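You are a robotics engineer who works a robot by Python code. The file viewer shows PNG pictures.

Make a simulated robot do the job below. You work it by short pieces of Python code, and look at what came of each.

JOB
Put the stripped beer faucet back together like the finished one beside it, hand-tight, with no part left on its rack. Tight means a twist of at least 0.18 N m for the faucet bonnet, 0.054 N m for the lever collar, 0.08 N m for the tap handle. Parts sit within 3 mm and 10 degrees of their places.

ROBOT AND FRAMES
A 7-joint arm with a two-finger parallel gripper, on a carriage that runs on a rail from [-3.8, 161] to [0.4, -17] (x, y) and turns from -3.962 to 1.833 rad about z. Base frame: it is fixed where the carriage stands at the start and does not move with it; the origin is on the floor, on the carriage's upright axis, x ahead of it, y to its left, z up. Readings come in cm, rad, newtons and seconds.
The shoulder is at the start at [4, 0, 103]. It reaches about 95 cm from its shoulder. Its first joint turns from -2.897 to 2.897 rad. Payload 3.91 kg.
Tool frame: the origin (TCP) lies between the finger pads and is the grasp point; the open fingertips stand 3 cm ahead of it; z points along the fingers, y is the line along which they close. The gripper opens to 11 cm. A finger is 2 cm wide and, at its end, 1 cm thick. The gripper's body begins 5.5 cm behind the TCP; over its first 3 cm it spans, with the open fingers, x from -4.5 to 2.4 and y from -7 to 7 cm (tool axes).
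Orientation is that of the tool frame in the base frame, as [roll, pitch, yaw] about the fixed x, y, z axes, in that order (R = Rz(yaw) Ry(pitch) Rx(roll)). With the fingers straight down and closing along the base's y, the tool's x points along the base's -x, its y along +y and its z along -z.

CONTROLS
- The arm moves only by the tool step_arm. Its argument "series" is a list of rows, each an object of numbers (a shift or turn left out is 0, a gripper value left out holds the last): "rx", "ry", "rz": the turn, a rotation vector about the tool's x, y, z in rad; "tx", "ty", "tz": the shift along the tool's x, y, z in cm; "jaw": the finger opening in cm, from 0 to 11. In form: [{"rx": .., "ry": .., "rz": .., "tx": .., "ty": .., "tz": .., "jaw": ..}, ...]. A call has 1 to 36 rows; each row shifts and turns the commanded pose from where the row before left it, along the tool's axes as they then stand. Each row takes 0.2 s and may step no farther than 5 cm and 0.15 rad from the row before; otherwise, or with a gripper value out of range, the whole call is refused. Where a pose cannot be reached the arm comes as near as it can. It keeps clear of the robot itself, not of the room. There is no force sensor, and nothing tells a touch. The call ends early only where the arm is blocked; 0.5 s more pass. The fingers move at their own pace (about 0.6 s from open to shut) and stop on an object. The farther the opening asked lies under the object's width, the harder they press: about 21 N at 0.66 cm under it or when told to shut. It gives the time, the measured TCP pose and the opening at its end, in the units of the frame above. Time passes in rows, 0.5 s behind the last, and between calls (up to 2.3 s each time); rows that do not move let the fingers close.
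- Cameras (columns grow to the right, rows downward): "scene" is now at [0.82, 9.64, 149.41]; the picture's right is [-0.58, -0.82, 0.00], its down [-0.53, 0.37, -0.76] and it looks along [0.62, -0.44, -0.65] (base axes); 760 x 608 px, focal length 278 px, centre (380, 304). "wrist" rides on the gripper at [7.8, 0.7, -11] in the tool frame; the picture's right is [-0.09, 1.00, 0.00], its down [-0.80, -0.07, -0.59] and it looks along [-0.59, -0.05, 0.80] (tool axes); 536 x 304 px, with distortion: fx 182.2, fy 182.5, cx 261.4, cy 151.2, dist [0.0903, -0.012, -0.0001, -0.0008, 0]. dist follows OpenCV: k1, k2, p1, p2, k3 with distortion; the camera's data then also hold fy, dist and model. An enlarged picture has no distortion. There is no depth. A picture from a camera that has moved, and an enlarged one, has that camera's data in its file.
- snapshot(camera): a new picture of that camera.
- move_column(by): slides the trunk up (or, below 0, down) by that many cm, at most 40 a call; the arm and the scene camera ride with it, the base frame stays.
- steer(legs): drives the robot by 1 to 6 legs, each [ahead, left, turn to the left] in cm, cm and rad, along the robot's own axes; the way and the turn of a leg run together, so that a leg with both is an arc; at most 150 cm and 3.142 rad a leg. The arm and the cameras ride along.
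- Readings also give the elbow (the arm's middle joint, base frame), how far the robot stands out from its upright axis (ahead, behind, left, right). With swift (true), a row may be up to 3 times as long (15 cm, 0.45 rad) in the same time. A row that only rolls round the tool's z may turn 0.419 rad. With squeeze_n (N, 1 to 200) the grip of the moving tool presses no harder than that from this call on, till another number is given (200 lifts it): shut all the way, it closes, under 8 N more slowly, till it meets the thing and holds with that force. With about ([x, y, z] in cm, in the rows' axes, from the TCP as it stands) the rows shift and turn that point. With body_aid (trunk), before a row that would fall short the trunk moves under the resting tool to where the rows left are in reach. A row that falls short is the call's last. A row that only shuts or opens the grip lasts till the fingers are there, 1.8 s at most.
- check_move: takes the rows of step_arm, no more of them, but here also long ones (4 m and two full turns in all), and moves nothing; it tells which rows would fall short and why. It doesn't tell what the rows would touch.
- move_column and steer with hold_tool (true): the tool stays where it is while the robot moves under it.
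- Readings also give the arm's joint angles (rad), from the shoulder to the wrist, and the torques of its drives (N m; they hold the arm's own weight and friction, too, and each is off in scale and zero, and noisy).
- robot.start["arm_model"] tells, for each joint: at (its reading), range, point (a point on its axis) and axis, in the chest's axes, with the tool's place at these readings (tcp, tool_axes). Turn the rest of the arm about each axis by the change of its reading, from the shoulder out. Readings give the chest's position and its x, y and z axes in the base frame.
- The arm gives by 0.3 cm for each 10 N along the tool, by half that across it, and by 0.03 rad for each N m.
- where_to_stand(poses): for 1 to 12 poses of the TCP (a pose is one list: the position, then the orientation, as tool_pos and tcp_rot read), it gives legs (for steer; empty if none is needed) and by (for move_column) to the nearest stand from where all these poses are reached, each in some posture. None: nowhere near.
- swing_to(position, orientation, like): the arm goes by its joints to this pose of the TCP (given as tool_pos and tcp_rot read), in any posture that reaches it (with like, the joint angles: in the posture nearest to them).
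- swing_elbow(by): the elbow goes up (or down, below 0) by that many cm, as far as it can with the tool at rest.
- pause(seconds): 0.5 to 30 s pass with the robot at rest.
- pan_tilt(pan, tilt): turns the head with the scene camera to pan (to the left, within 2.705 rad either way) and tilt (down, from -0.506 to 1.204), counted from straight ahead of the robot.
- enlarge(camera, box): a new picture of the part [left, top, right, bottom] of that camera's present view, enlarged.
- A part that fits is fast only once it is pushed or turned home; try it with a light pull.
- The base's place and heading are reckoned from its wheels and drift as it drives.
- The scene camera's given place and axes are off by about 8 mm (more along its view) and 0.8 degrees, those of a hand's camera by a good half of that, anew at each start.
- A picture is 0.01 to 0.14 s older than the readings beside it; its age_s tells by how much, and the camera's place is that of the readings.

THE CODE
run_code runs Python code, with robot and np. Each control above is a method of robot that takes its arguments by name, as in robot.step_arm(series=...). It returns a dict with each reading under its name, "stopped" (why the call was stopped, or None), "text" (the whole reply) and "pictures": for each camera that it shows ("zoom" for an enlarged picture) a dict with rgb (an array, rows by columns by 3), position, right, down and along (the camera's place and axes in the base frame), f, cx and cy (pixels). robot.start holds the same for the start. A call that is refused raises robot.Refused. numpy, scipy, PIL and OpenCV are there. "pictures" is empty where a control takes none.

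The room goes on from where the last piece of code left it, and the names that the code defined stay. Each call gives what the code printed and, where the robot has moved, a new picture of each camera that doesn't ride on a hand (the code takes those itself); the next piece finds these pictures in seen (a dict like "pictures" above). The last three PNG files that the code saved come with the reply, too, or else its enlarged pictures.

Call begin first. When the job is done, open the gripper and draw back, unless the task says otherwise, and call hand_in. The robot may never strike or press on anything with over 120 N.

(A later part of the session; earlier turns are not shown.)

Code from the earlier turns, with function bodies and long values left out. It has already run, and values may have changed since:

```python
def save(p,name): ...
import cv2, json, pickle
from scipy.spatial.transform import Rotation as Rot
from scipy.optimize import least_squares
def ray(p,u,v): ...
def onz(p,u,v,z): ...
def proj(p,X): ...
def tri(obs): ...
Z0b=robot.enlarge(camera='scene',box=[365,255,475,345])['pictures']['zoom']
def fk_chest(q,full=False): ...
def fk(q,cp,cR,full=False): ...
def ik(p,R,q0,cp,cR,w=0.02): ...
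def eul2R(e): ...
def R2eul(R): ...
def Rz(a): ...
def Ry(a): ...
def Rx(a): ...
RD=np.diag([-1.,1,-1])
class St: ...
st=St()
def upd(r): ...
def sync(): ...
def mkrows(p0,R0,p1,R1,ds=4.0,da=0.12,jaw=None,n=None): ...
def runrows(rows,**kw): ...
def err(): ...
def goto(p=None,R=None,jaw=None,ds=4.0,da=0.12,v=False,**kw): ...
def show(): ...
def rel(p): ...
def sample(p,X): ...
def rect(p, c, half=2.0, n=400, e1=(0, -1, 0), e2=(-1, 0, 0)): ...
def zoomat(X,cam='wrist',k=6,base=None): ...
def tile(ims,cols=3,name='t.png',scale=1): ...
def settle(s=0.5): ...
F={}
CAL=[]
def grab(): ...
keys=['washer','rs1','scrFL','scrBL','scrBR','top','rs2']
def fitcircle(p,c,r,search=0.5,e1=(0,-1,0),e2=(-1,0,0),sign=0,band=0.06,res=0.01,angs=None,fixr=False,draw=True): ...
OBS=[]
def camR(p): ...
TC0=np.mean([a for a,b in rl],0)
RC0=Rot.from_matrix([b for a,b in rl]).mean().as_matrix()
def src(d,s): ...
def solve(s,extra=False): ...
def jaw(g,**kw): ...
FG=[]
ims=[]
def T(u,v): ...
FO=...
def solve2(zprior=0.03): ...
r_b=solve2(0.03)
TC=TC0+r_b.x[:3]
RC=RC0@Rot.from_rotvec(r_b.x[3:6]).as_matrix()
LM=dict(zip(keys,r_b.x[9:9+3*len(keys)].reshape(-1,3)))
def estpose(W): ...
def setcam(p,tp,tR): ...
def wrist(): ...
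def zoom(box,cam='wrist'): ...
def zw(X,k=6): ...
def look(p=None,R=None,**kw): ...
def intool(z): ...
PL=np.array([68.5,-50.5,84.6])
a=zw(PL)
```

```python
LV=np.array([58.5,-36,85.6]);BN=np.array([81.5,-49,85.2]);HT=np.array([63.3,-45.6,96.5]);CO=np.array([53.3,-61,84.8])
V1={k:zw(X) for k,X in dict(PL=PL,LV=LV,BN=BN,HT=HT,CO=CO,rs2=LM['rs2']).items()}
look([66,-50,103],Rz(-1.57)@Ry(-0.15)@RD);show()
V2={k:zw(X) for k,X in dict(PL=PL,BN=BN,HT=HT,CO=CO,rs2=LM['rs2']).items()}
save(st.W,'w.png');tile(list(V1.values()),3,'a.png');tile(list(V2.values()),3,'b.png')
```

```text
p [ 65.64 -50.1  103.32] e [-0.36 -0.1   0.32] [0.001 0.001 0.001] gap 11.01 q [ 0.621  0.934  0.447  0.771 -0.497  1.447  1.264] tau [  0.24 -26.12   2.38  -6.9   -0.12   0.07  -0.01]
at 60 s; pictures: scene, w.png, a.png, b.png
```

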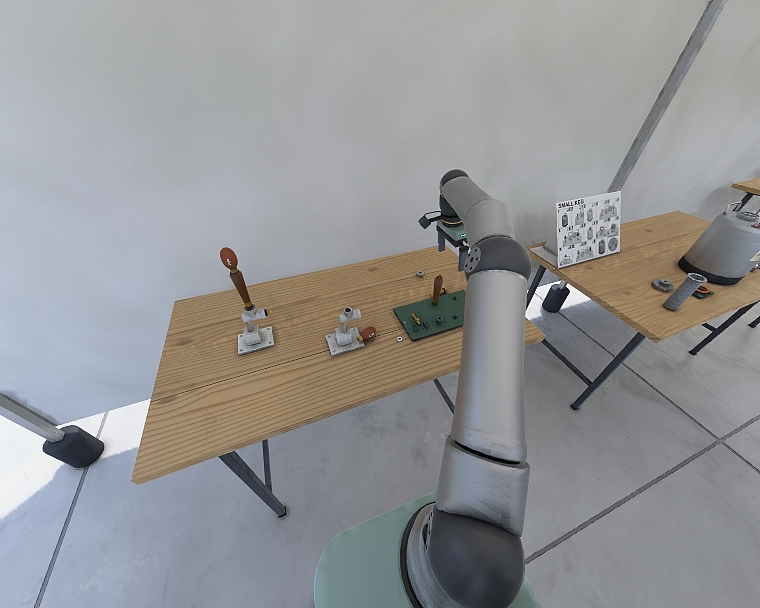

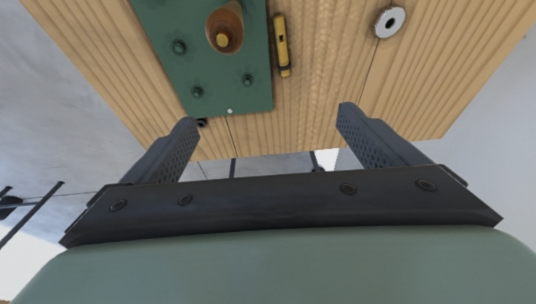

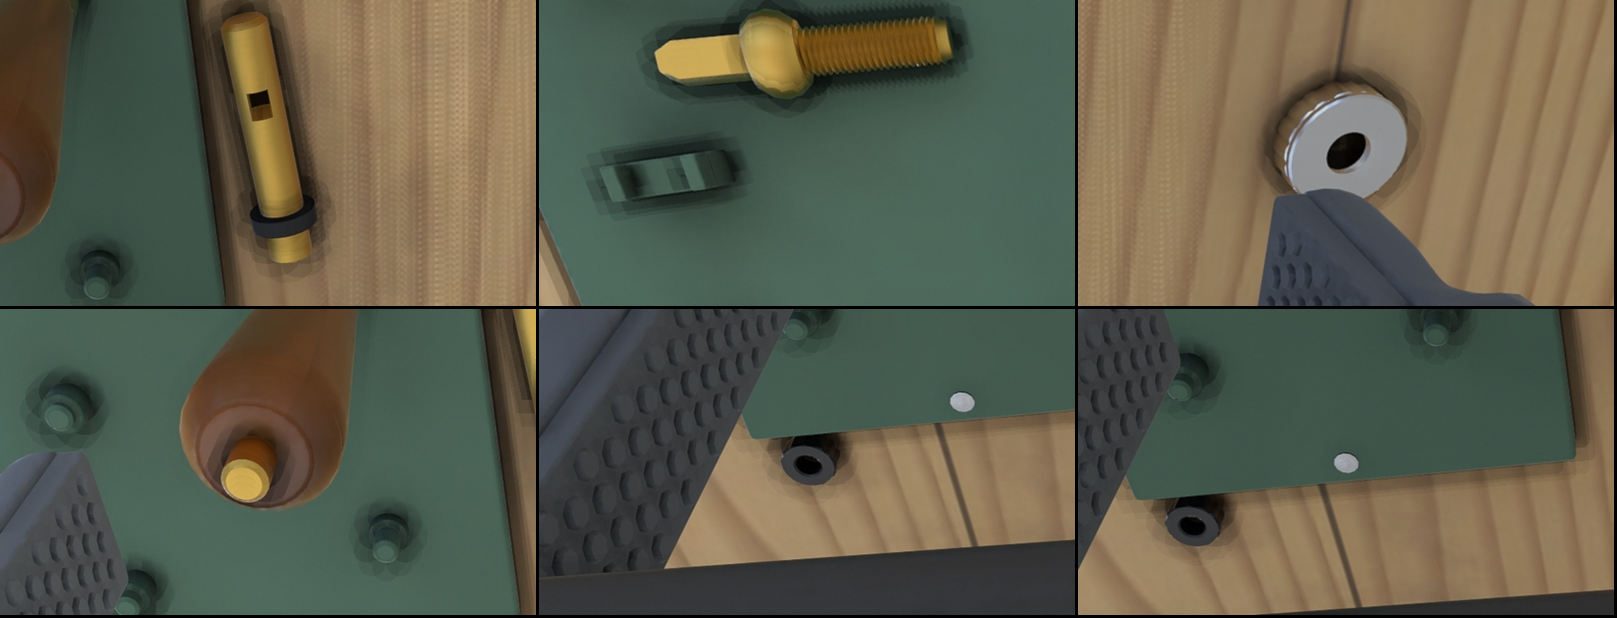

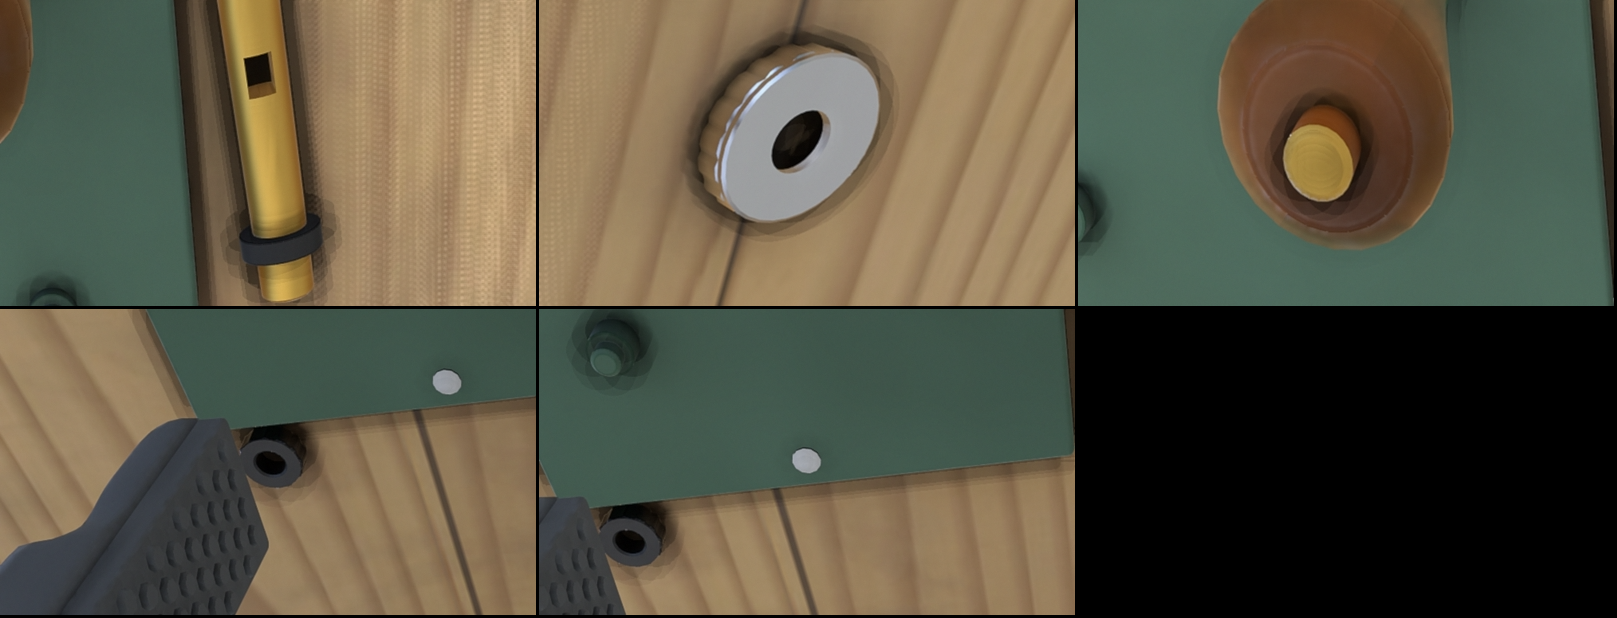

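```python
goto([58,-40,108],Rz(-0.8)@RD)
goto([52,-20,108],RD)
Rv=Ry(-0.95)@RD
print(robot.check_move(series=mkrows(st.pc,st.Rc,[56,9.5,100],Rv))['text'])
goto([50,-2,106],Ry(-0.6)@RD)
look([56,10,99],Rv);show()
RF=np.array([68,9.8,96.4])
save(st.W,'w.png')
G1={k:zw(RF+[0,dy,dz],4.5) for k,(dy,dz) in dict(a=(-1.5,-1.5),b=(0,2.5),c=(0,-10)).items()}
tile(list(G1.values()),2,'a.png',1.5)
```

```text
every row is in reach
p [56.08 10.21 99.04] e [0.08 0.21 0.04] [ 0.004  0.001 -0.002] gap 11.01 q [-0.021  0.527  0.78   2.051 -1.897  0.846  2.149] tau [  0.   -16.24   3.67  -5.61  -0.58   0.49  -0.05]
at 67 s; pictures: scene, w.png, a.png
```

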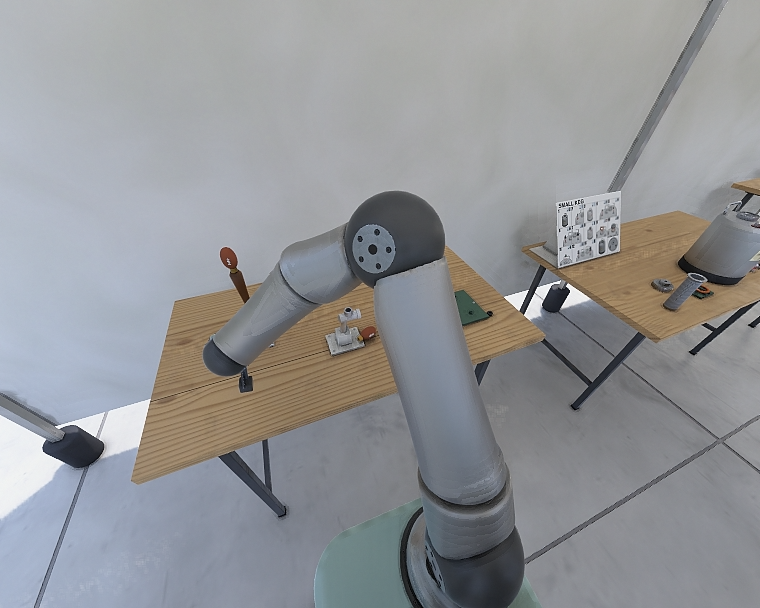

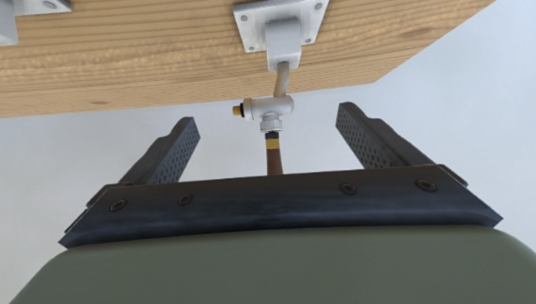

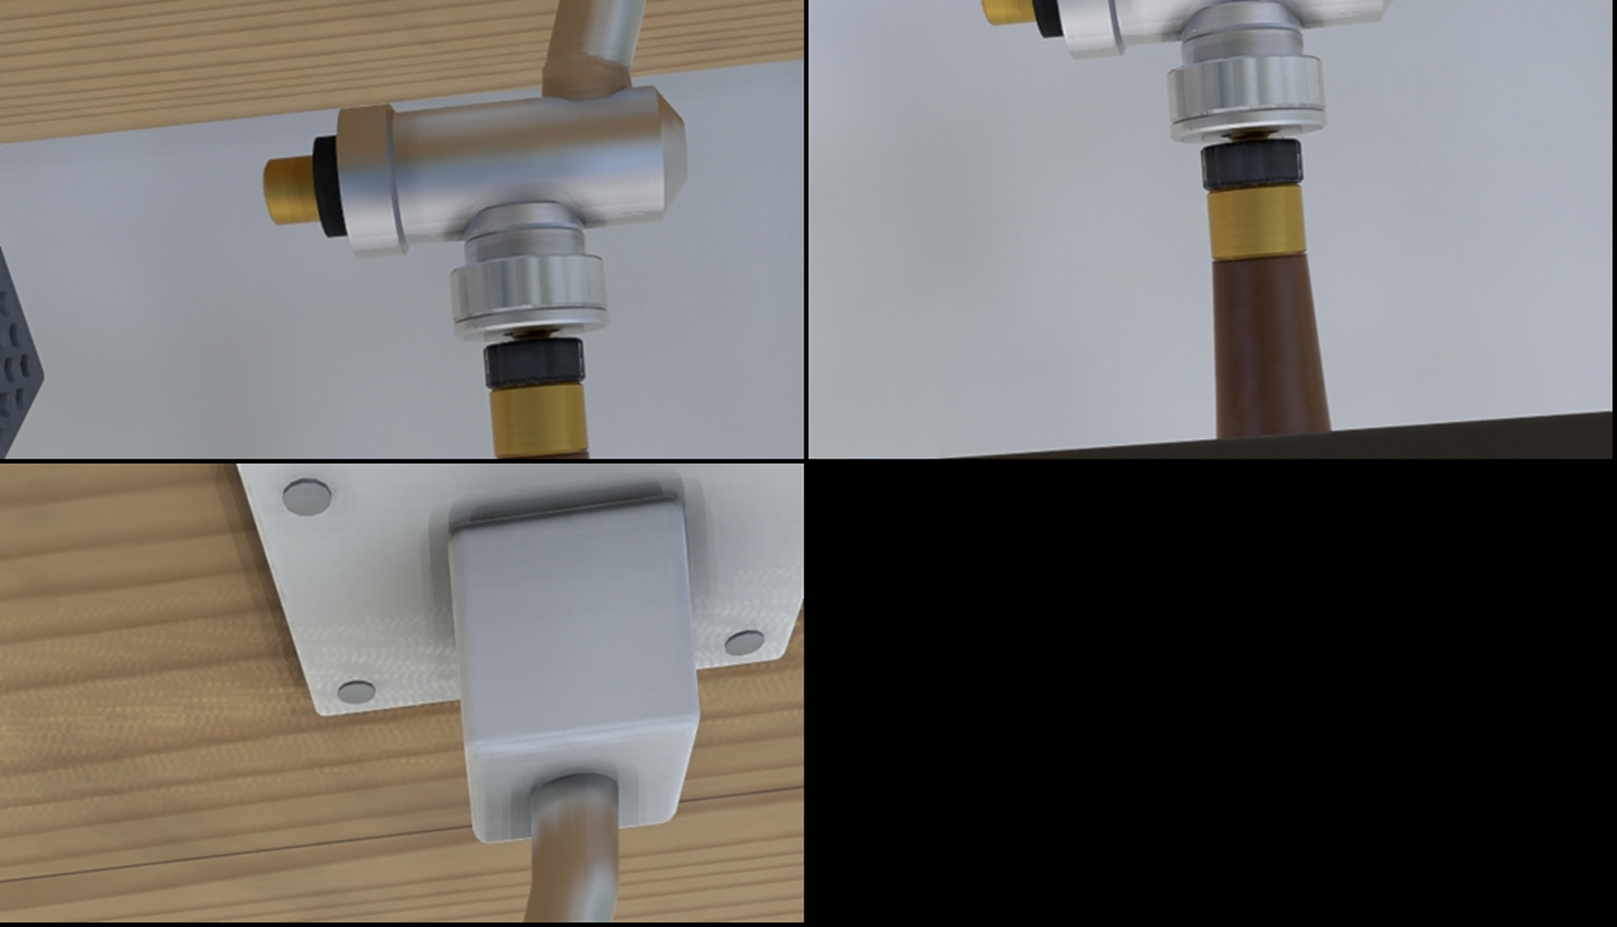

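```python
sc={}
for k,uv in dict(FR=(307,497),BR=(357,691),BL=(744,642)).items():
    sc[k]=onz(G1['c'],*T(*uv),84.9);print(k,sc[k])
look([55,10,113],Ry(-1.0)@RD);show()
G2={k:zw(RF+[0,dy,dz],4) for k,(dy,dz) in dict(a=(0,1),b=(0,11),c=(0,16)).items()}
look([47,-14.5,97],Rv);show()
TOP=LM['top']
G3={k:zw(TOP+[0,dy,dz],4.5) for k,(dy,dz) in dict(a=(-1.5,-1.5),c=(0,-10)).items()}
tile(list(G2.values())+list(G3.values()),2,'a.png',1.3)
```

```text
FR [64.857  8.608 84.9  ]
BR [70.831  8.763 84.9  ]
BL [70.651 16.725 84.9  ]
p [ 55.11  10.   112.99] e [ 0.11 -0.   -0.01] [ 0.002 -0.     0.   ] gap 11.01 q [ 0.089  0.25   0.881  1.957 -1.506  0.749  1.775] tau [ -0.16 -11.69   1.76  -7.08  -0.73   0.2    0.03]
p [ 48.   -12.05  98.82] e [1.   2.45 1.82] [ 0.004 -0.003 -0.   ] gap 11.01 q [ 0.508  0.105  0.705  2.562 -2.726  0.492  2.827] tau [-0.32 -8.18  0.09 -5.35 -0.06  0.86 -0.1 ]
at 71 s; pictures: scene, a.png
```

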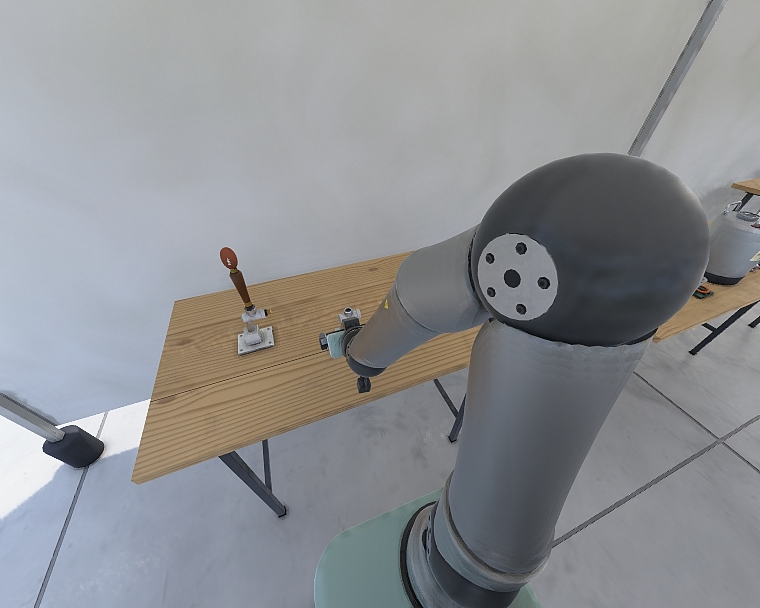

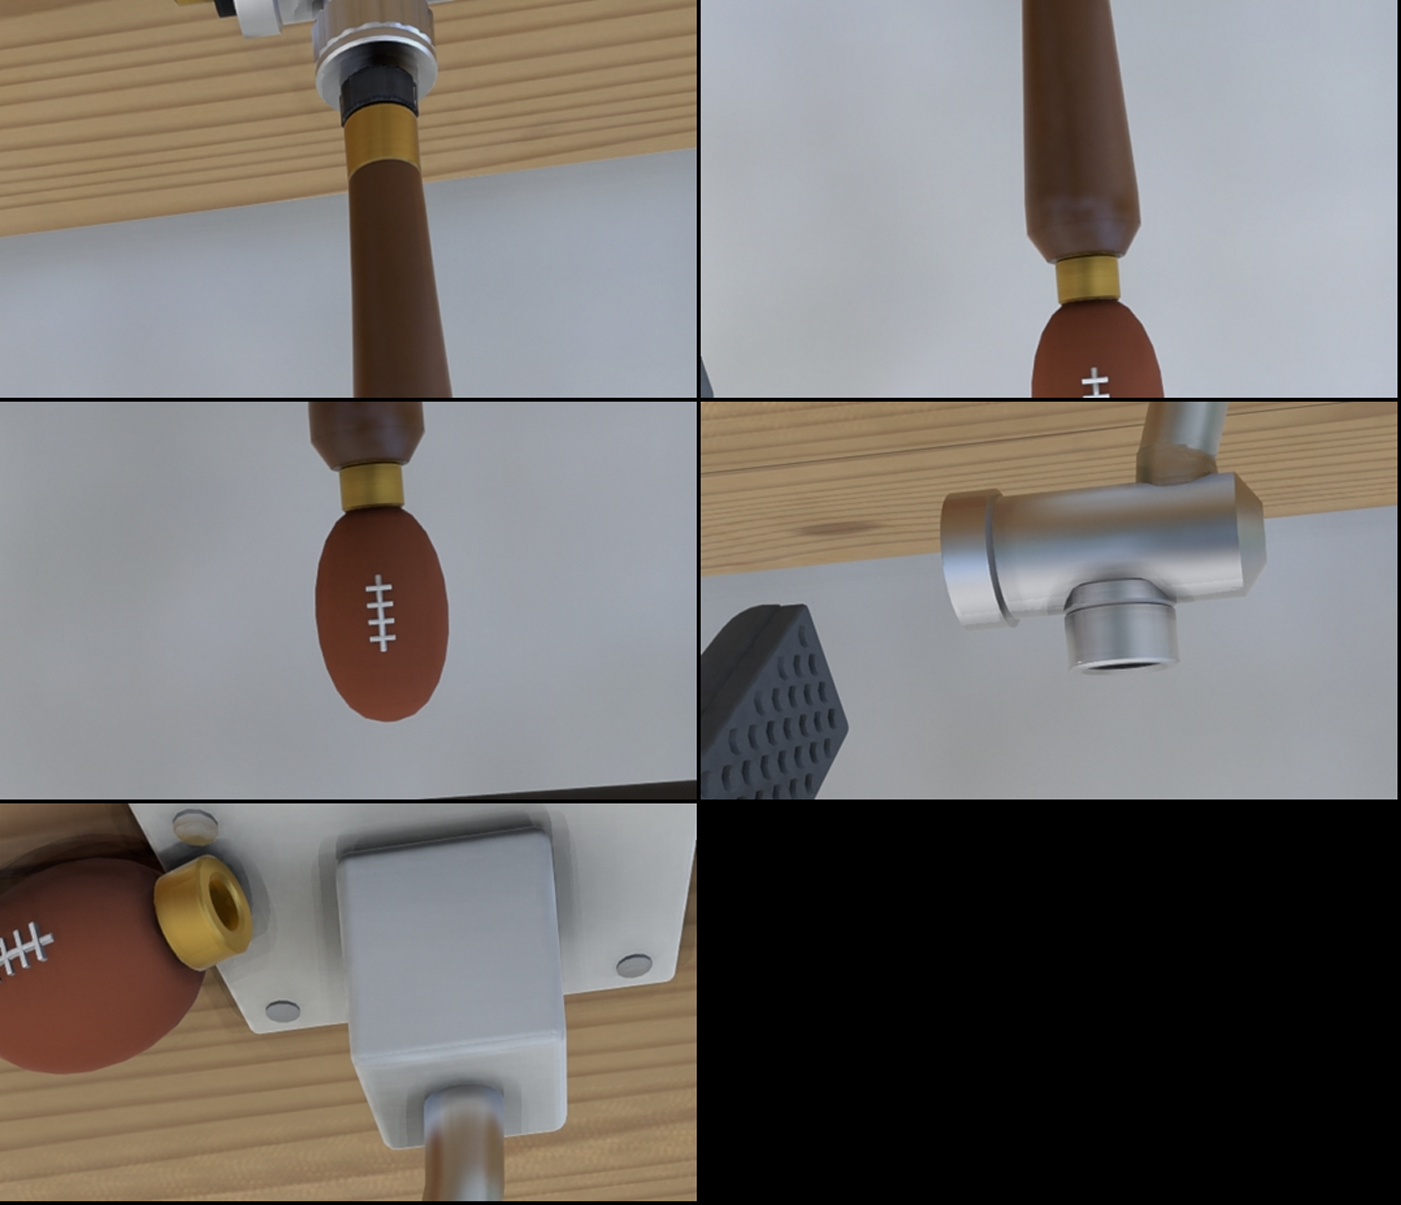

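```python
def runrows(rows,**kw):
    r=None
    for i in range(0,len(rows),36):
        r=upd(robot.step_arm(series=rows[i:i+36],**kw))
        for w in rows[i:i+36]:
            st.pc=st.pc+st.Rc@np.array([w.get('tx',0),w.get('ty',0),w.get('tz',0)])
            st.Rc=st.Rc@Rot.from_rotvec([w.get('rx',0),w.get('ry',0),w.get('rz',0)]).as_matrix()
        ex=[k for k in r if k not in KN]
        if r['stopped'] or ex or not r['text'].startswith('t:'):
            print('ATTN:',r['stopped'],ex,r['text'][:500])
        if r['stopped'] or 'short' in r['text']:
            sync();raise RuntimeError('move ended early')
        if np.linalg.norm(err()[0])>1.2:print('BIG ERR',err())
    return r
KN=set(robot.start.keys())|{"joints allow a turn about the tool's z of"}
def grid(p,c,half,e1=(0,-1,0),e2=(0,0,-1),ppc=100,step=0.5,lab=True):
    if np.isscalar(half):half=(half,half)
    n=int(2*half[0]*ppc)+1;im=rect(p,c,half,n,e1,e2).copy();H=im.shape[0];ov=im.copy()
    for ax,(hh,N) in enumerate([(half[0],n),(half[1],H)]):
        for s in np.arange(-np.floor(hh/step)*step,hh+1e-6,step):
            k=int(round((s+hh)/(2*hh)*(N-1)));col=(255,0,0) if abs(s)<1e-6 else ((0,255,255) if abs(s-round(s))<1e-6 else (0,160,0))
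            if ax==0:cv2.line(ov,(k,0),(k,H),col,1)
            else:cv2.line(ov,(0,k),(n,k),col,1)
            if lab and abs(s-round(s))<1e-6:
                cv2.putText(im,'%d'%round(s if ax==0 else -s),(k+2,12) if ax==0 else (2,k-2),0,0.45,(255,255,0),1);cv2.putText(ov,'%d'%round(s if ax==0 else -s),(k+2,12) if ax==0 else (2,k-2),0,0.45,(255,255,0),1)
    return cv2.addWeighted(im,0.6,ov,0.4,0)
FY=0.023;FX=Rz(FY)@[1,0,0];FYv=Rz(FY)@[0,1,0];UZ=np.array([0,0,1.])
RF=np.array([67.80,10.67,96.39])
tile([grid(G1['a'],RF,(5.5,4),-FYv,-UZ,70),grid(G3['a'],TOP,(5.5,4),-FYv,-UZ,70)],2,'a.png')
tile([grid(G1['b'],RF+[0,0,3],(3,4),-FYv,-UZ,80),grid(G2['b'],RF+[0,0,12],(3,4),-FYv,-UZ,80),grid(G2['c'],RF+[0,0,16],(3,4),-FYv,-UZ,80)],3,'b.png')
sync()
goto([53,-14,106],Ry(-0.4)@RD,v=True)
```

```text
p [ 53.14 -13.88 105.94] e [ 0.14  0.12 -0.06] [ 0.001  0.005 -0.003] gap 11.01 q [ 1.124  0.569  1.552  1.998 -0.923  0.911  0.824] tau [ -0.14 -10.7    5.25  -5.96  -0.38  -0.34   0.03]
at 74 s; pictures: scene, a.png, b.png
```

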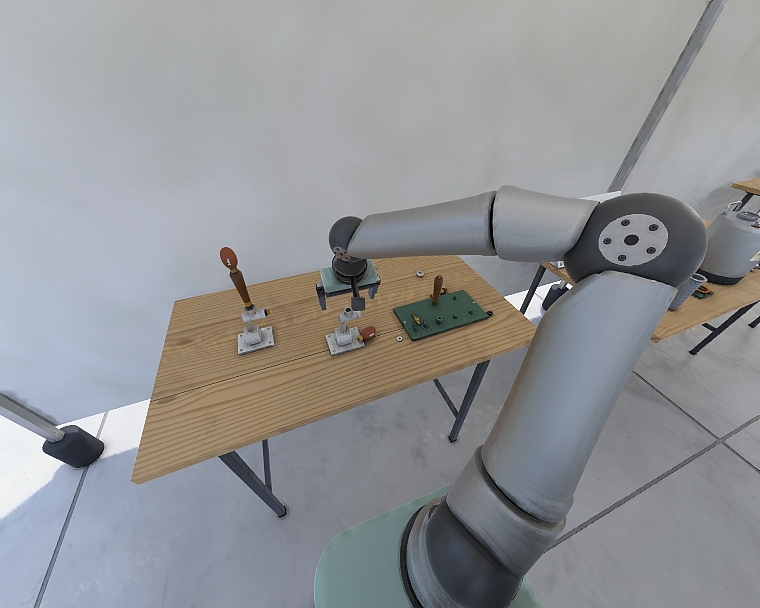

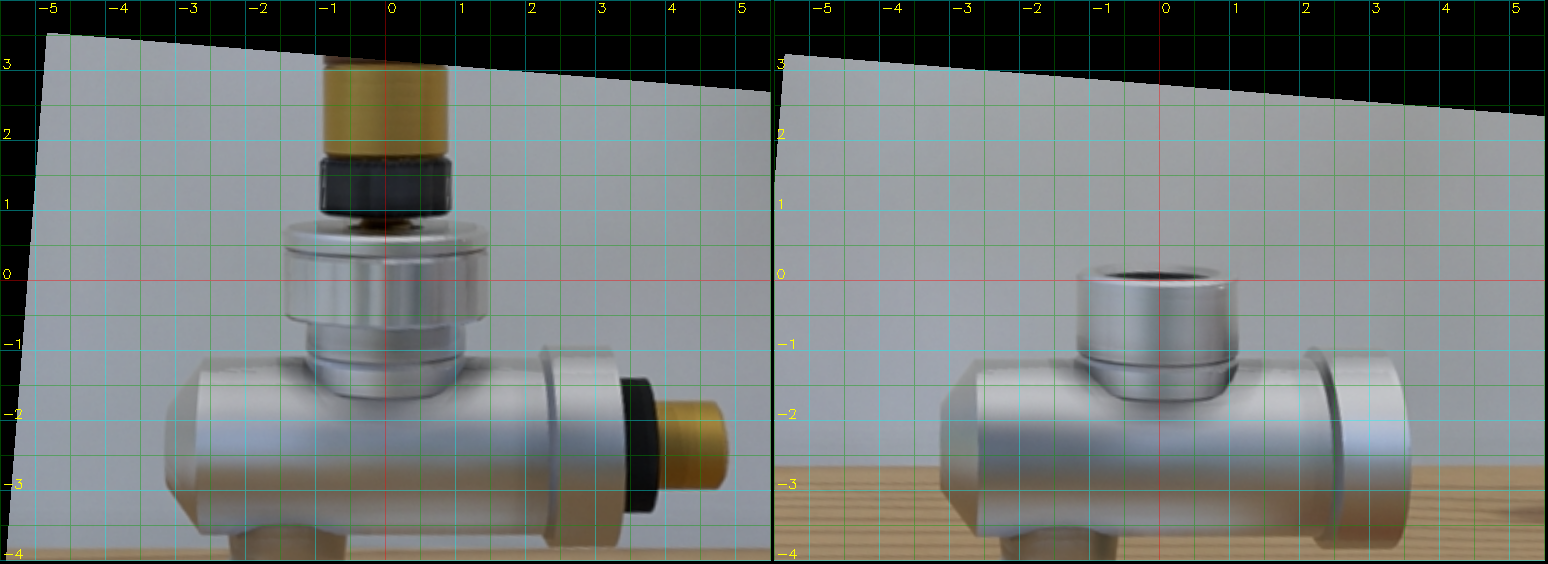

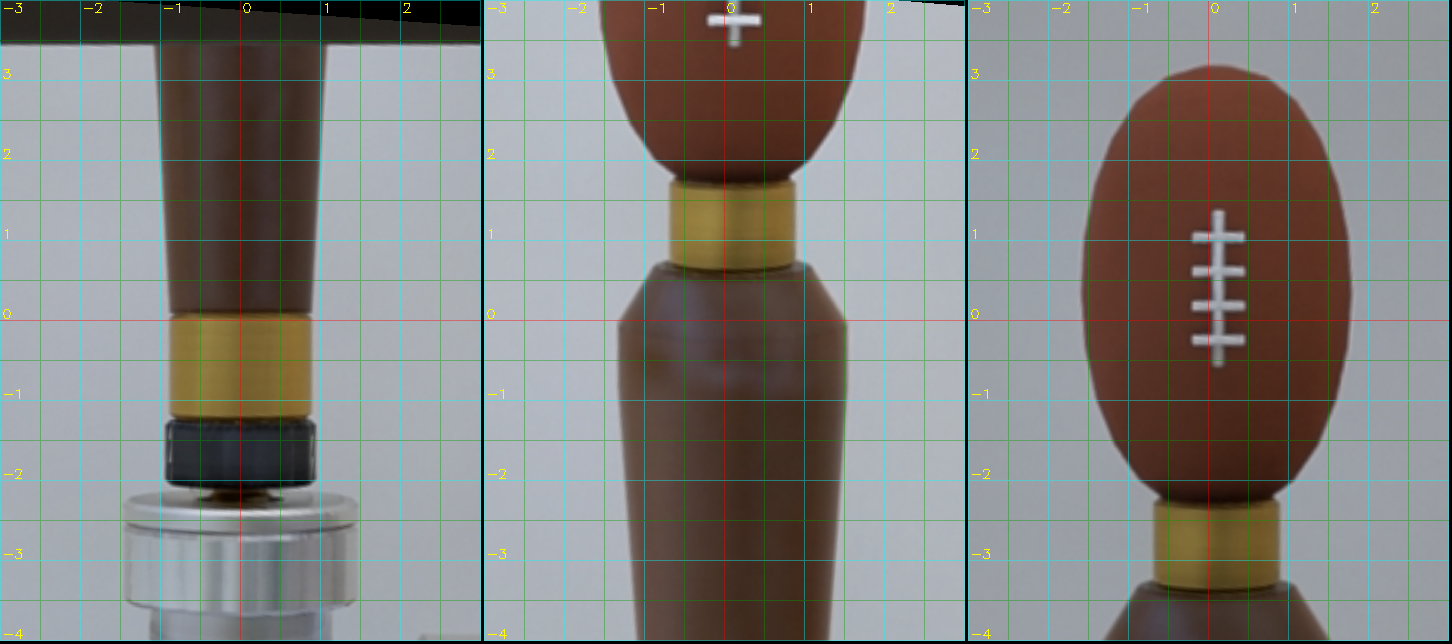

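```python
print(V1['PL']['position'],V2['PL']['position'])
tile([grid(V['PL'],[68.5,-50.5,z],(4.5,2.5),(0,-1,0),(-1,0,0),90) for z in (84.85,85.4) for V in (V1,V2)],2,'a.png')
tile([grid(V1['LV'],[58.5,-36,85.7],(2.5,4),(0,-1,0),(-1,0,0),90),grid(CAL[0]['z']['rs1'] if False else setcam(dict(CAL[0]['z']['rs1']),CAL[0]['p'],CAL[0]['R']),[58.5,-36,85.7],(2.5,4),(0,-1,0),(-1,0,0),90)],2,'b.png')
```

```text
[ 68.213 -37.248 114.253] [ 65.996 -41.912 112.389]
at 74 s; pictures: a.png, b.png
```

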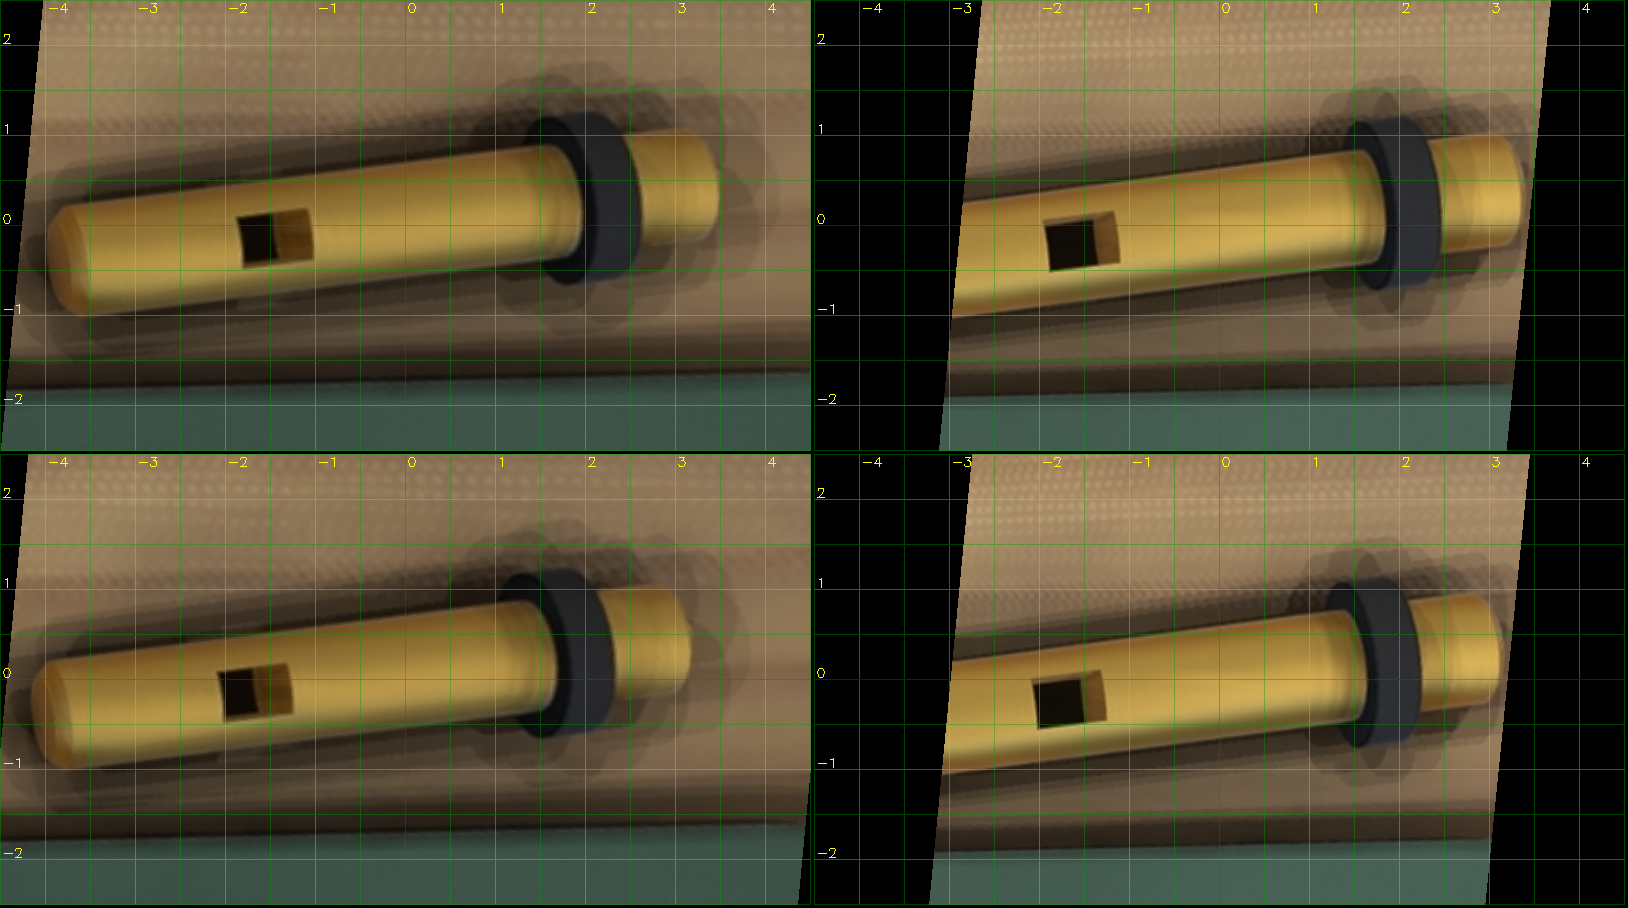

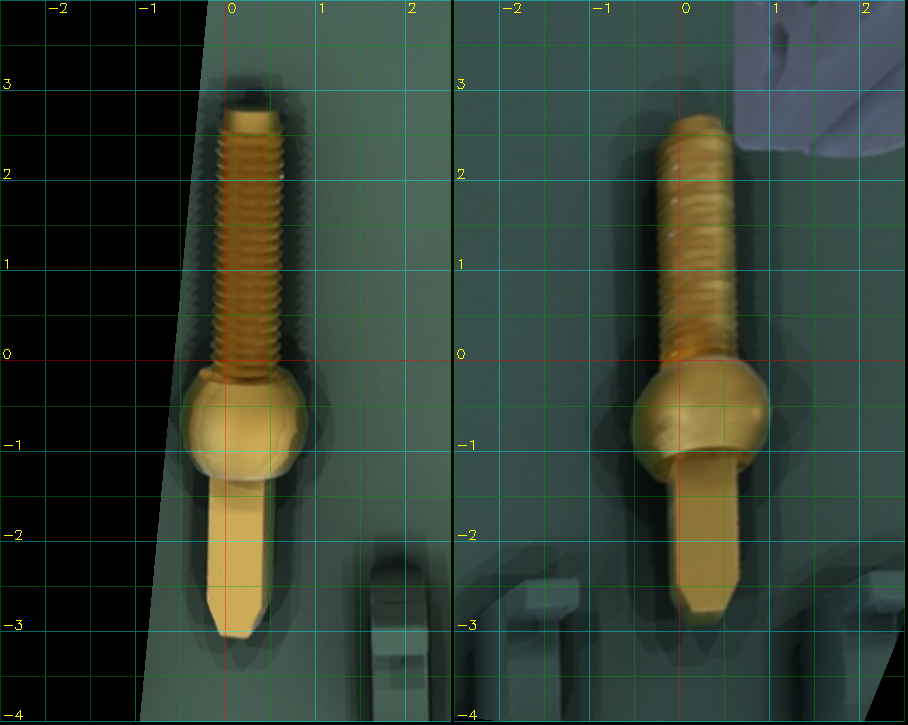

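```python
def scene():
    st.S=robot.snapshot(camera='scene')['pictures']['scene'];return st.S
def zs_(X,k=6):return zoomat(X,'scene',k,st.S)
S=scene();print(S['position'])
p=np.array([42,-12,116.]);los=p+[3,0,6]-S['position'];los/=np.linalg.norm(los)
y=los;z=np.array([0,0,-1.]);z=z-y*(y@z);z/=np.linalg.norm(z);Rg=np.stack([np.cross(y,z),y,z],1)
print(robot.check_move(series=mkrows(st.pc,st.Rc,p,Rg))['text'])
goto(p,Rg,v=True);scene()
a=zs_(st.p-6*st.R[:,2],3.5)
jaw(2);scene();b=zs_(st.p-6*st.R[:,2],3.5)
tile([grid(k,st.p-6*st.R[:,2],(10,11),-st.R[:,0],st.R[:,2],38,1.0) for k in (a,b)],2,'a.png')
```

```text
[  2.21  -4.81 148.88]
every row is in reach
p [ 42.48 -12.07 116.01] e [ 0.48 -0.07  0.01] [-0.001  0.    -0.002] gap 11.01 q [ 0.733  0.405  1.065  1.581 -0.077  1.847  2.117] tau [  0.23 -12.28   3.3   -6.58   0.26   0.5   -0.07]
at 79 s; pictures: scene, a.png
```

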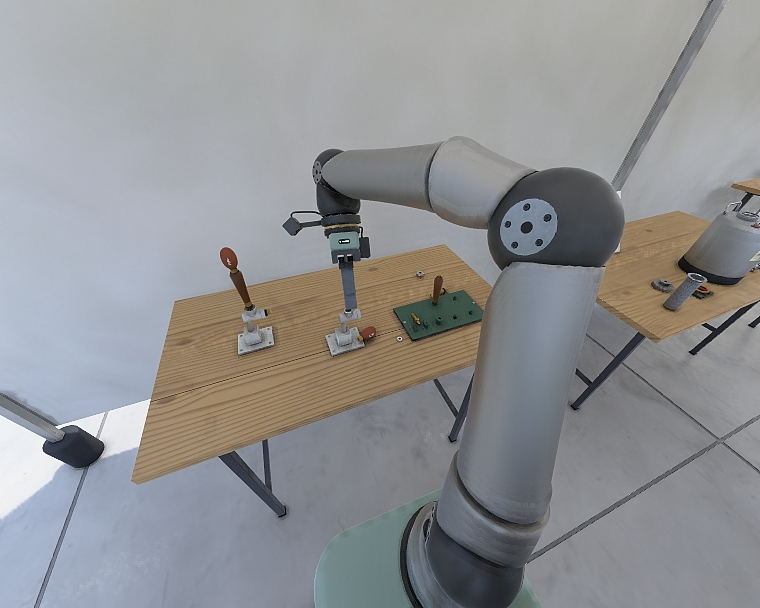

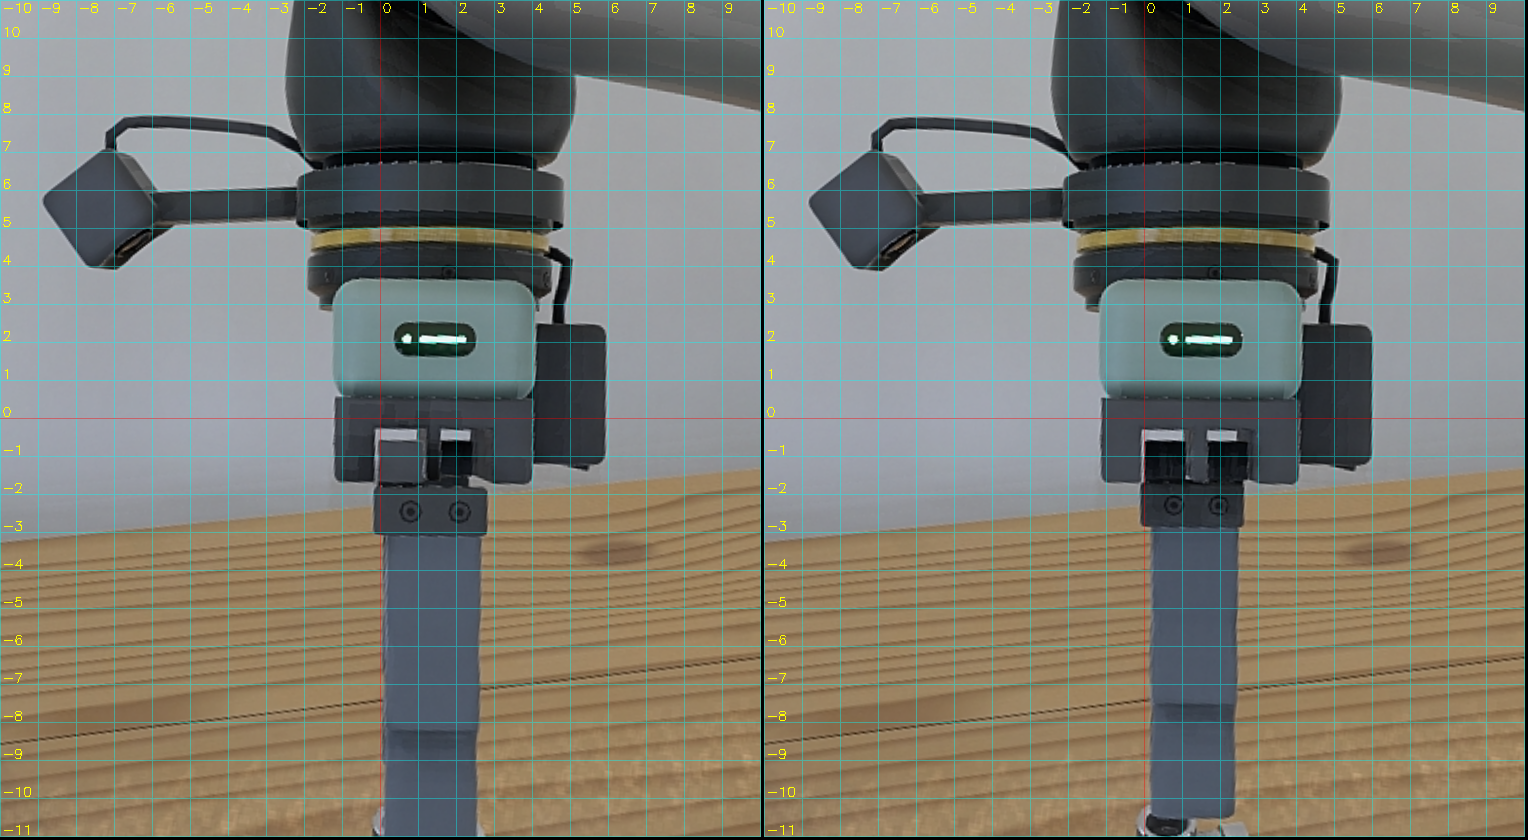

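```python
RAD={'washer':0.442,'rs1':0.403,'rs2':0.403,'scrFL':0.41,'scrBL':0.40,'scrBR':0.415,'top':0.845}
def seeLM(names,search=0.4):
    o=[]
    for k in names:
        z=zw(LM[k]);C,r,inl,im=fitcircle(z,LM[k],RAD[k],search,sign=1 if k=='top' else 0,band=0.07)
        o.append((k,C,r,inl,im))
    return o
def localize(names,w0=0.06,v=False,usez=True):
    # refine the tool position from landmarks (orientation weakly)
    o=[x for x in seeLM(names) if x[3]>0.5];W=st.W;c0=W['position'].copy();M0=camR(W)
    ds=[M0.T@(C-c0) for k,C,r,inl,im in o]
    def f(x):
        M=Rot.from_rotvec(x[3:]).as_matrix()@M0;e=[]
        for (k,C,r,inl,im),d in zip(o,ds):
            Y=M.T@(LM[k]-c0-x[:3]);e+=list((Y[:2]-d[:2]/d[2]*Y[2])/0.012)
        return np.r_[e,x[:3]/w0,x[3:]/0.0009]
    s=least_squares(f,np.zeros(6));dR=Rot.from_rotvec(s.x[3:]).as_matrix()
    st.Re=dR@st.Re;st.pe=c0+s.x[:3]-st.Re@TC;setcam(st.W,st.pe,st.Re)
    if v:print('loc',s.x[:3],s.x[3:]*1000,[(k,round(inl,2)) for k,C,r,inl,im in o],s.fun[:-6].round(1))
    return st.pe
goto([52,-24,106],Rz(0)@RD,jaw=11)
p0=np.array([54,-24,100.]);look(p0,RD)
names=['washer','rs1','scrFL']
for d in [[0,0,0],[0,0,0],[.05,0,0],[.05,0,0],[.1,0,0],[-.1,0,0],[-.1,0,0],[0,.1,0],[0,.1,0],[0,-.2,0],[0,0,-.1],[0,0,-.1],[0,0,-.3],[0,0,.3]]:
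    look(st.pc+d);pe=st.pe.copy();localize(names)
    print(st.pc-p0,'vis',st.pe-p0,'est',pe-p0,'fk',fk(st.q,st.cp,st.cR)[0]-p0,'rd',st.p-p0,st.cp)
```

```text
[-0.  0.  0.] vis [ 0.137 -0.154 -0.088] est [ 0.208 -0.197 -0.109] fk [ 0.283 -0.182 -0.07 ] rd [ 0.18 -0.25 -0.13] [  0.52 -16.77 102.98]
[-0.  0.  0.] vis [ 0.137 -0.155 -0.09 ] est [ 0.208 -0.197 -0.11 ] fk [ 0.283 -0.182 -0.07 ] rd [ 0.18 -0.25 -0.13] [  0.52 -16.77 102.98]
[0.05 0.   0.  ] vis [ 0.235 -0.179 -0.088] est [ 0.313 -0.234 -0.058] fk [ 0.351 -0.312 -0.059] rd [ 0.31 -0.17 -0.02] [  0.52 -16.77 102.98]
[0.1 0.  0. ] vis [ 0.319 -0.15  -0.074] est [ 0.334 -0.156 -0.015] fk [ 0.419 -0.117 -0.013] rd [ 0.22 -0.22  0.  ] [  0.52 -16.77 102.98]
[0.2 0.  0. ] vis [ 0.34  -0.048 -0.156] est [ 0.398 -0.069 -0.201] fk [ 0.458 -0.176 -0.165] rd [ 0.38 -0.05 -0.27] [  0.52 -16.77 102.98]
[0.1 0.  0. ] vis [ 0.348 -0.052 -0.177] est [ 0.398 -0.069 -0.2  ] fk [ 0.458 -0.176 -0.165] rd [ 0.38 -0.05 -0.27] [  0.52 -16.77 102.98]
[-0.  0.  0.] vis [ 0.209 -0.095 -0.165] est [ 0.295 -0.103 -0.174] fk [ 0.369 -0.151 -0.112] rd [ 0.22 -0.11 -0.21] [  0.51 -16.77 102.98]
[-0.   0.1  0. ] vis [ 0.212 -0.097 -0.165] est [ 0.303 -0.103 -0.174] fk [ 0.379 -0.151 -0.112] rd [ 0.23 -0.11 -0.21] [  0.52 -16.77 102.98]
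[-0.   0.2  0. ] vis [ 0.23   0.048 -0.122] est [ 0.255  0.031 -0.102] fk [ 0.307  0.015 -0.095] rd [ 0.2   0.14 -0.1 ] [  0.51 -16.77 102.98]
[-0.  0.  0.] vis [ 0.27  -0.058 -0.104] est [ 0.332 -0.088 -0.02 ] fk [ 0.371 -0.063 -0.025] rd [ 0.25 -0.18 -0.02] [  0.52 -16.77 102.98]
[-0.   0.  -0.1] vis [ 0.264 -0.091 -0.163] est [ 0.34  -0.098 -0.144] fk [ 0.383 -0.125 -0.107] rd [ 0.19 -0.13 -0.1 ] [  0.52 -16.77 102.98]
[-0.   0.  -0.2] vis [ 0.263 -0.099 -0.261] est [ 0.322 -0.132 -0.249] fk [ 0.384 -0.177 -0.23 ] rd [ 0.25 -0.16 -0.25] [  0.52 -16.77 102.98]
[-0.   0.  -0.5] vis [ 0.259 -0.096 -0.573] est [ 0.274 -0.074 -0.607] fk [ 0.328 -0.153 -0.581] rd [ 0.22 -0.01 -0.59] [  0.52 -16.77 102.98]
[-0.   0.  -0.2] vis [ 0.223 -0.196 -0.275] est [ 0.284 -0.201 -0.281] fk [ 0.318 -0.189 -0.213] rd [ 0.3  -0.21 -0.29] [  0.51 -16.77 102.98]
at 97 s; pictures: scene, 326_zoom.png, 327_zoom.png, 328_zoom.png
```

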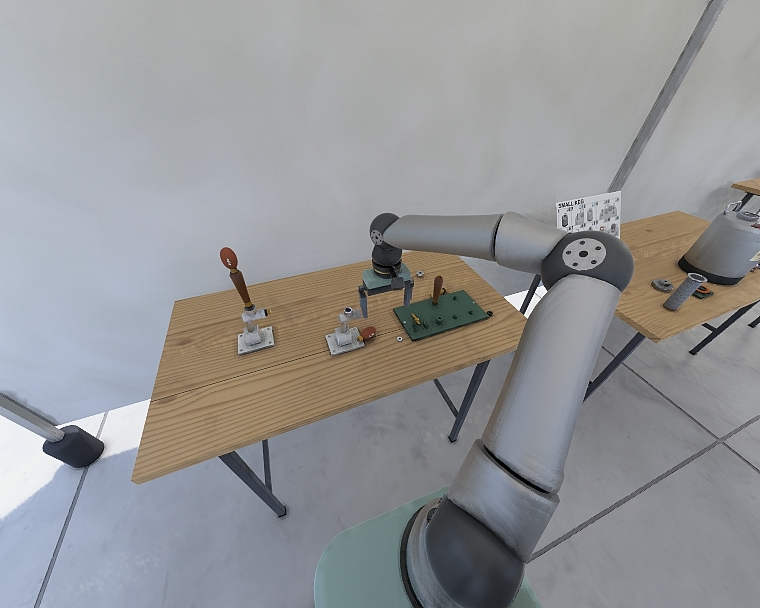

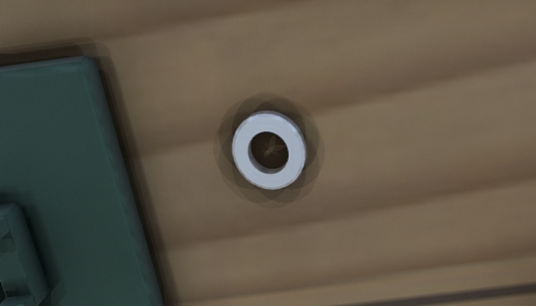

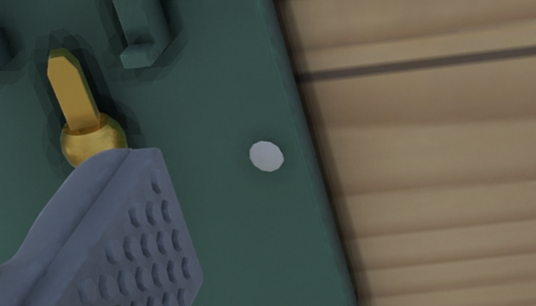

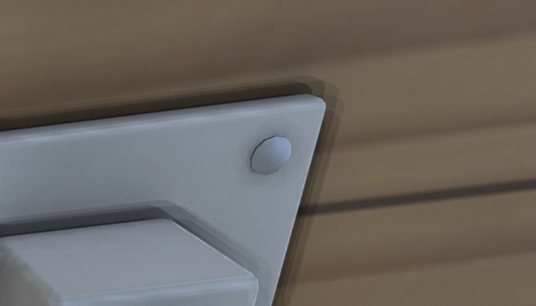

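```python
print('handle',tri([(V1['HT'],244,172),(V2['HT'],240,163),(Z0b,319,100)][:2]))
print('bonnet',onz(V1['BN'],1348-1078,152,85.35),onz(V2['BN'],801-539,143,85.35))
print('collar',onz(V1['CO'],808-539,465-309,84.9),onz(V2['CO'],271,462-309,84.9))
goto([56,-26,102],RD)
r=upd(robot.move_column(by=6));sync();show()
Rp=Rz(0.118)@RD
goto([66,-30,102],Rp,jaw=8.2)
goto([68.7,-40,98]);
look([68.7,-50.2,95.5]);show()
save(st.W,'w.png');tile([zw(PL,4),zw(LM['rs2']),zw([63.3,-45.6,97],3)],2,'a.png')
```

```text
handle (array([ 63.09 , -45.521,  97.296]), [0.02, 0.02])
bonnet [ 81.314 -48.918  85.35 ] [ 81.234 -48.95   85.35 ]
collar [ 53.562 -61.044  84.9  ] [ 53.539 -60.999  84.9  ]
p [ 56.12 -26.08 107.81] e [0. 0. 0.] [0. 0. 0.] gap 10.96 q [ 1.012  0.866  1.372  1.637 -0.864  1.382  0.473] tau [  0.49 -18.05   7.62  -4.81   0.08   0.13  -0.07]
p [ 68.53 -50.26  95.88] e [-0.17 -0.06  0.38] [-0.005 -0.003 -0.005] gap 8.17 q [ 0.75   1.325  1.11   0.625 -1.056  1.513 -0.316] tau [ -0.12 -29.21   4.79  -2.95  -0.07   0.02   0.02]
at 103 s; pictures: scene, w.png, a.png
```

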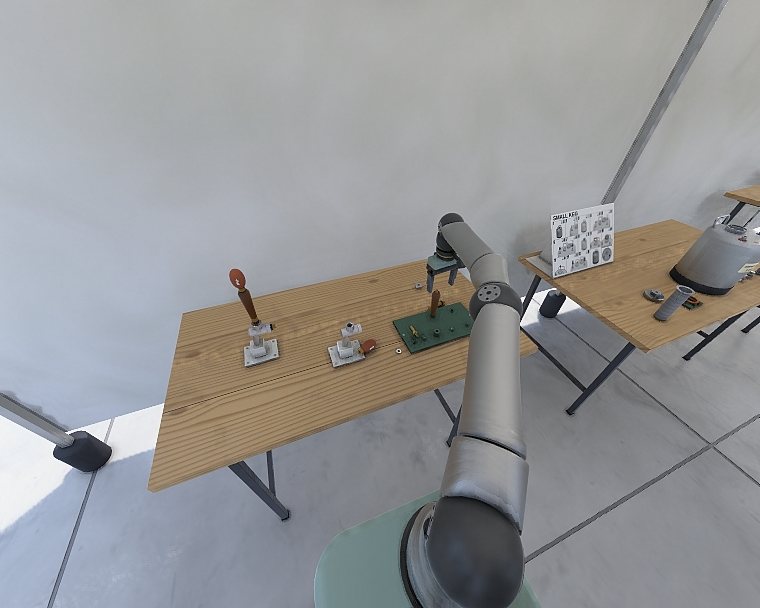

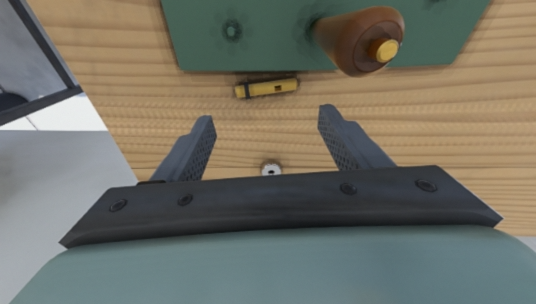

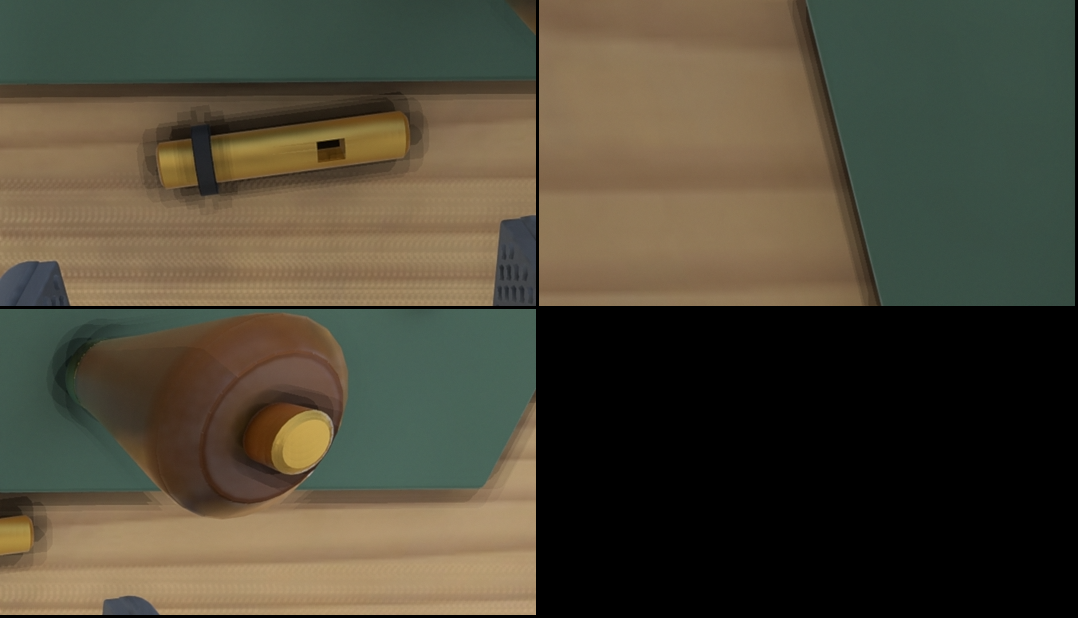

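```python
def servo(p,R,names=None,tol=0.05,n=4,rt=0.003,gain=0.9,v=True,axes=(1,1,1)):
    p=np.array(p,float)
    for i in range(n+1):
        settle();wrist()
        if names:localize(names)
        e=(p-st.pe)*np.array(axes);er=Rot.from_matrix(R@st.Re.T).as_rotvec()
        if (np.abs(e).max()<tol and np.abs(er).max()<rt) or i==n:break
        goto(st.pc+gain*e,Rot.from_rotvec(gain*er*(np.abs(er).max()>rt)).as_matrix()@st.Rc)
    if v:print('servo',i,'at',st.pe,'err',-e,-er*1000)
    return e
def rel_go(p,R=None,**kw):
    # go so that the true pose (last estimate) becomes p,R, keeping the present offset of the command
    Rn=st.Rc if R is None else R@st.Re.T@st.Rc
    r=goto(st.pc+np.array(p,float)-st.pe,Rn,**kw);st.pe=np.array(p,float);st.Re=st.Re if R is None else R
    return r
zh=zw([63.3,-45.6,97],3)
print('handle',tri([(V1['HT'],244,172),(V2['HT'],240,163),(zh,302,442-309)]))
a=zw(PL,5)
rel_go([68.7,-50.2,90],Rp,ds=1.5);servo([68.7,-50.2,90],Rp,tol=0.1,n=2)
b=zw(PL,3.5)
tile([grid(k,[68.5,-50.2,84.85],(4.5,2.5),(0,-1,0),(-1,0,0),90) for k in (a,b)],2,'a.png');save(st.W,'w.png')
```

```text
handle (array([ 63.056, -45.525,  97.261]), [0.046, 0.008, 0.052])
servo 2 at [ 68.746 -50.148  89.947] err [ 0.046  0.052 -0.053] [ 0.481  5.744 -4.326]
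at 107 s; pictures: scene, a.png, w.png
```

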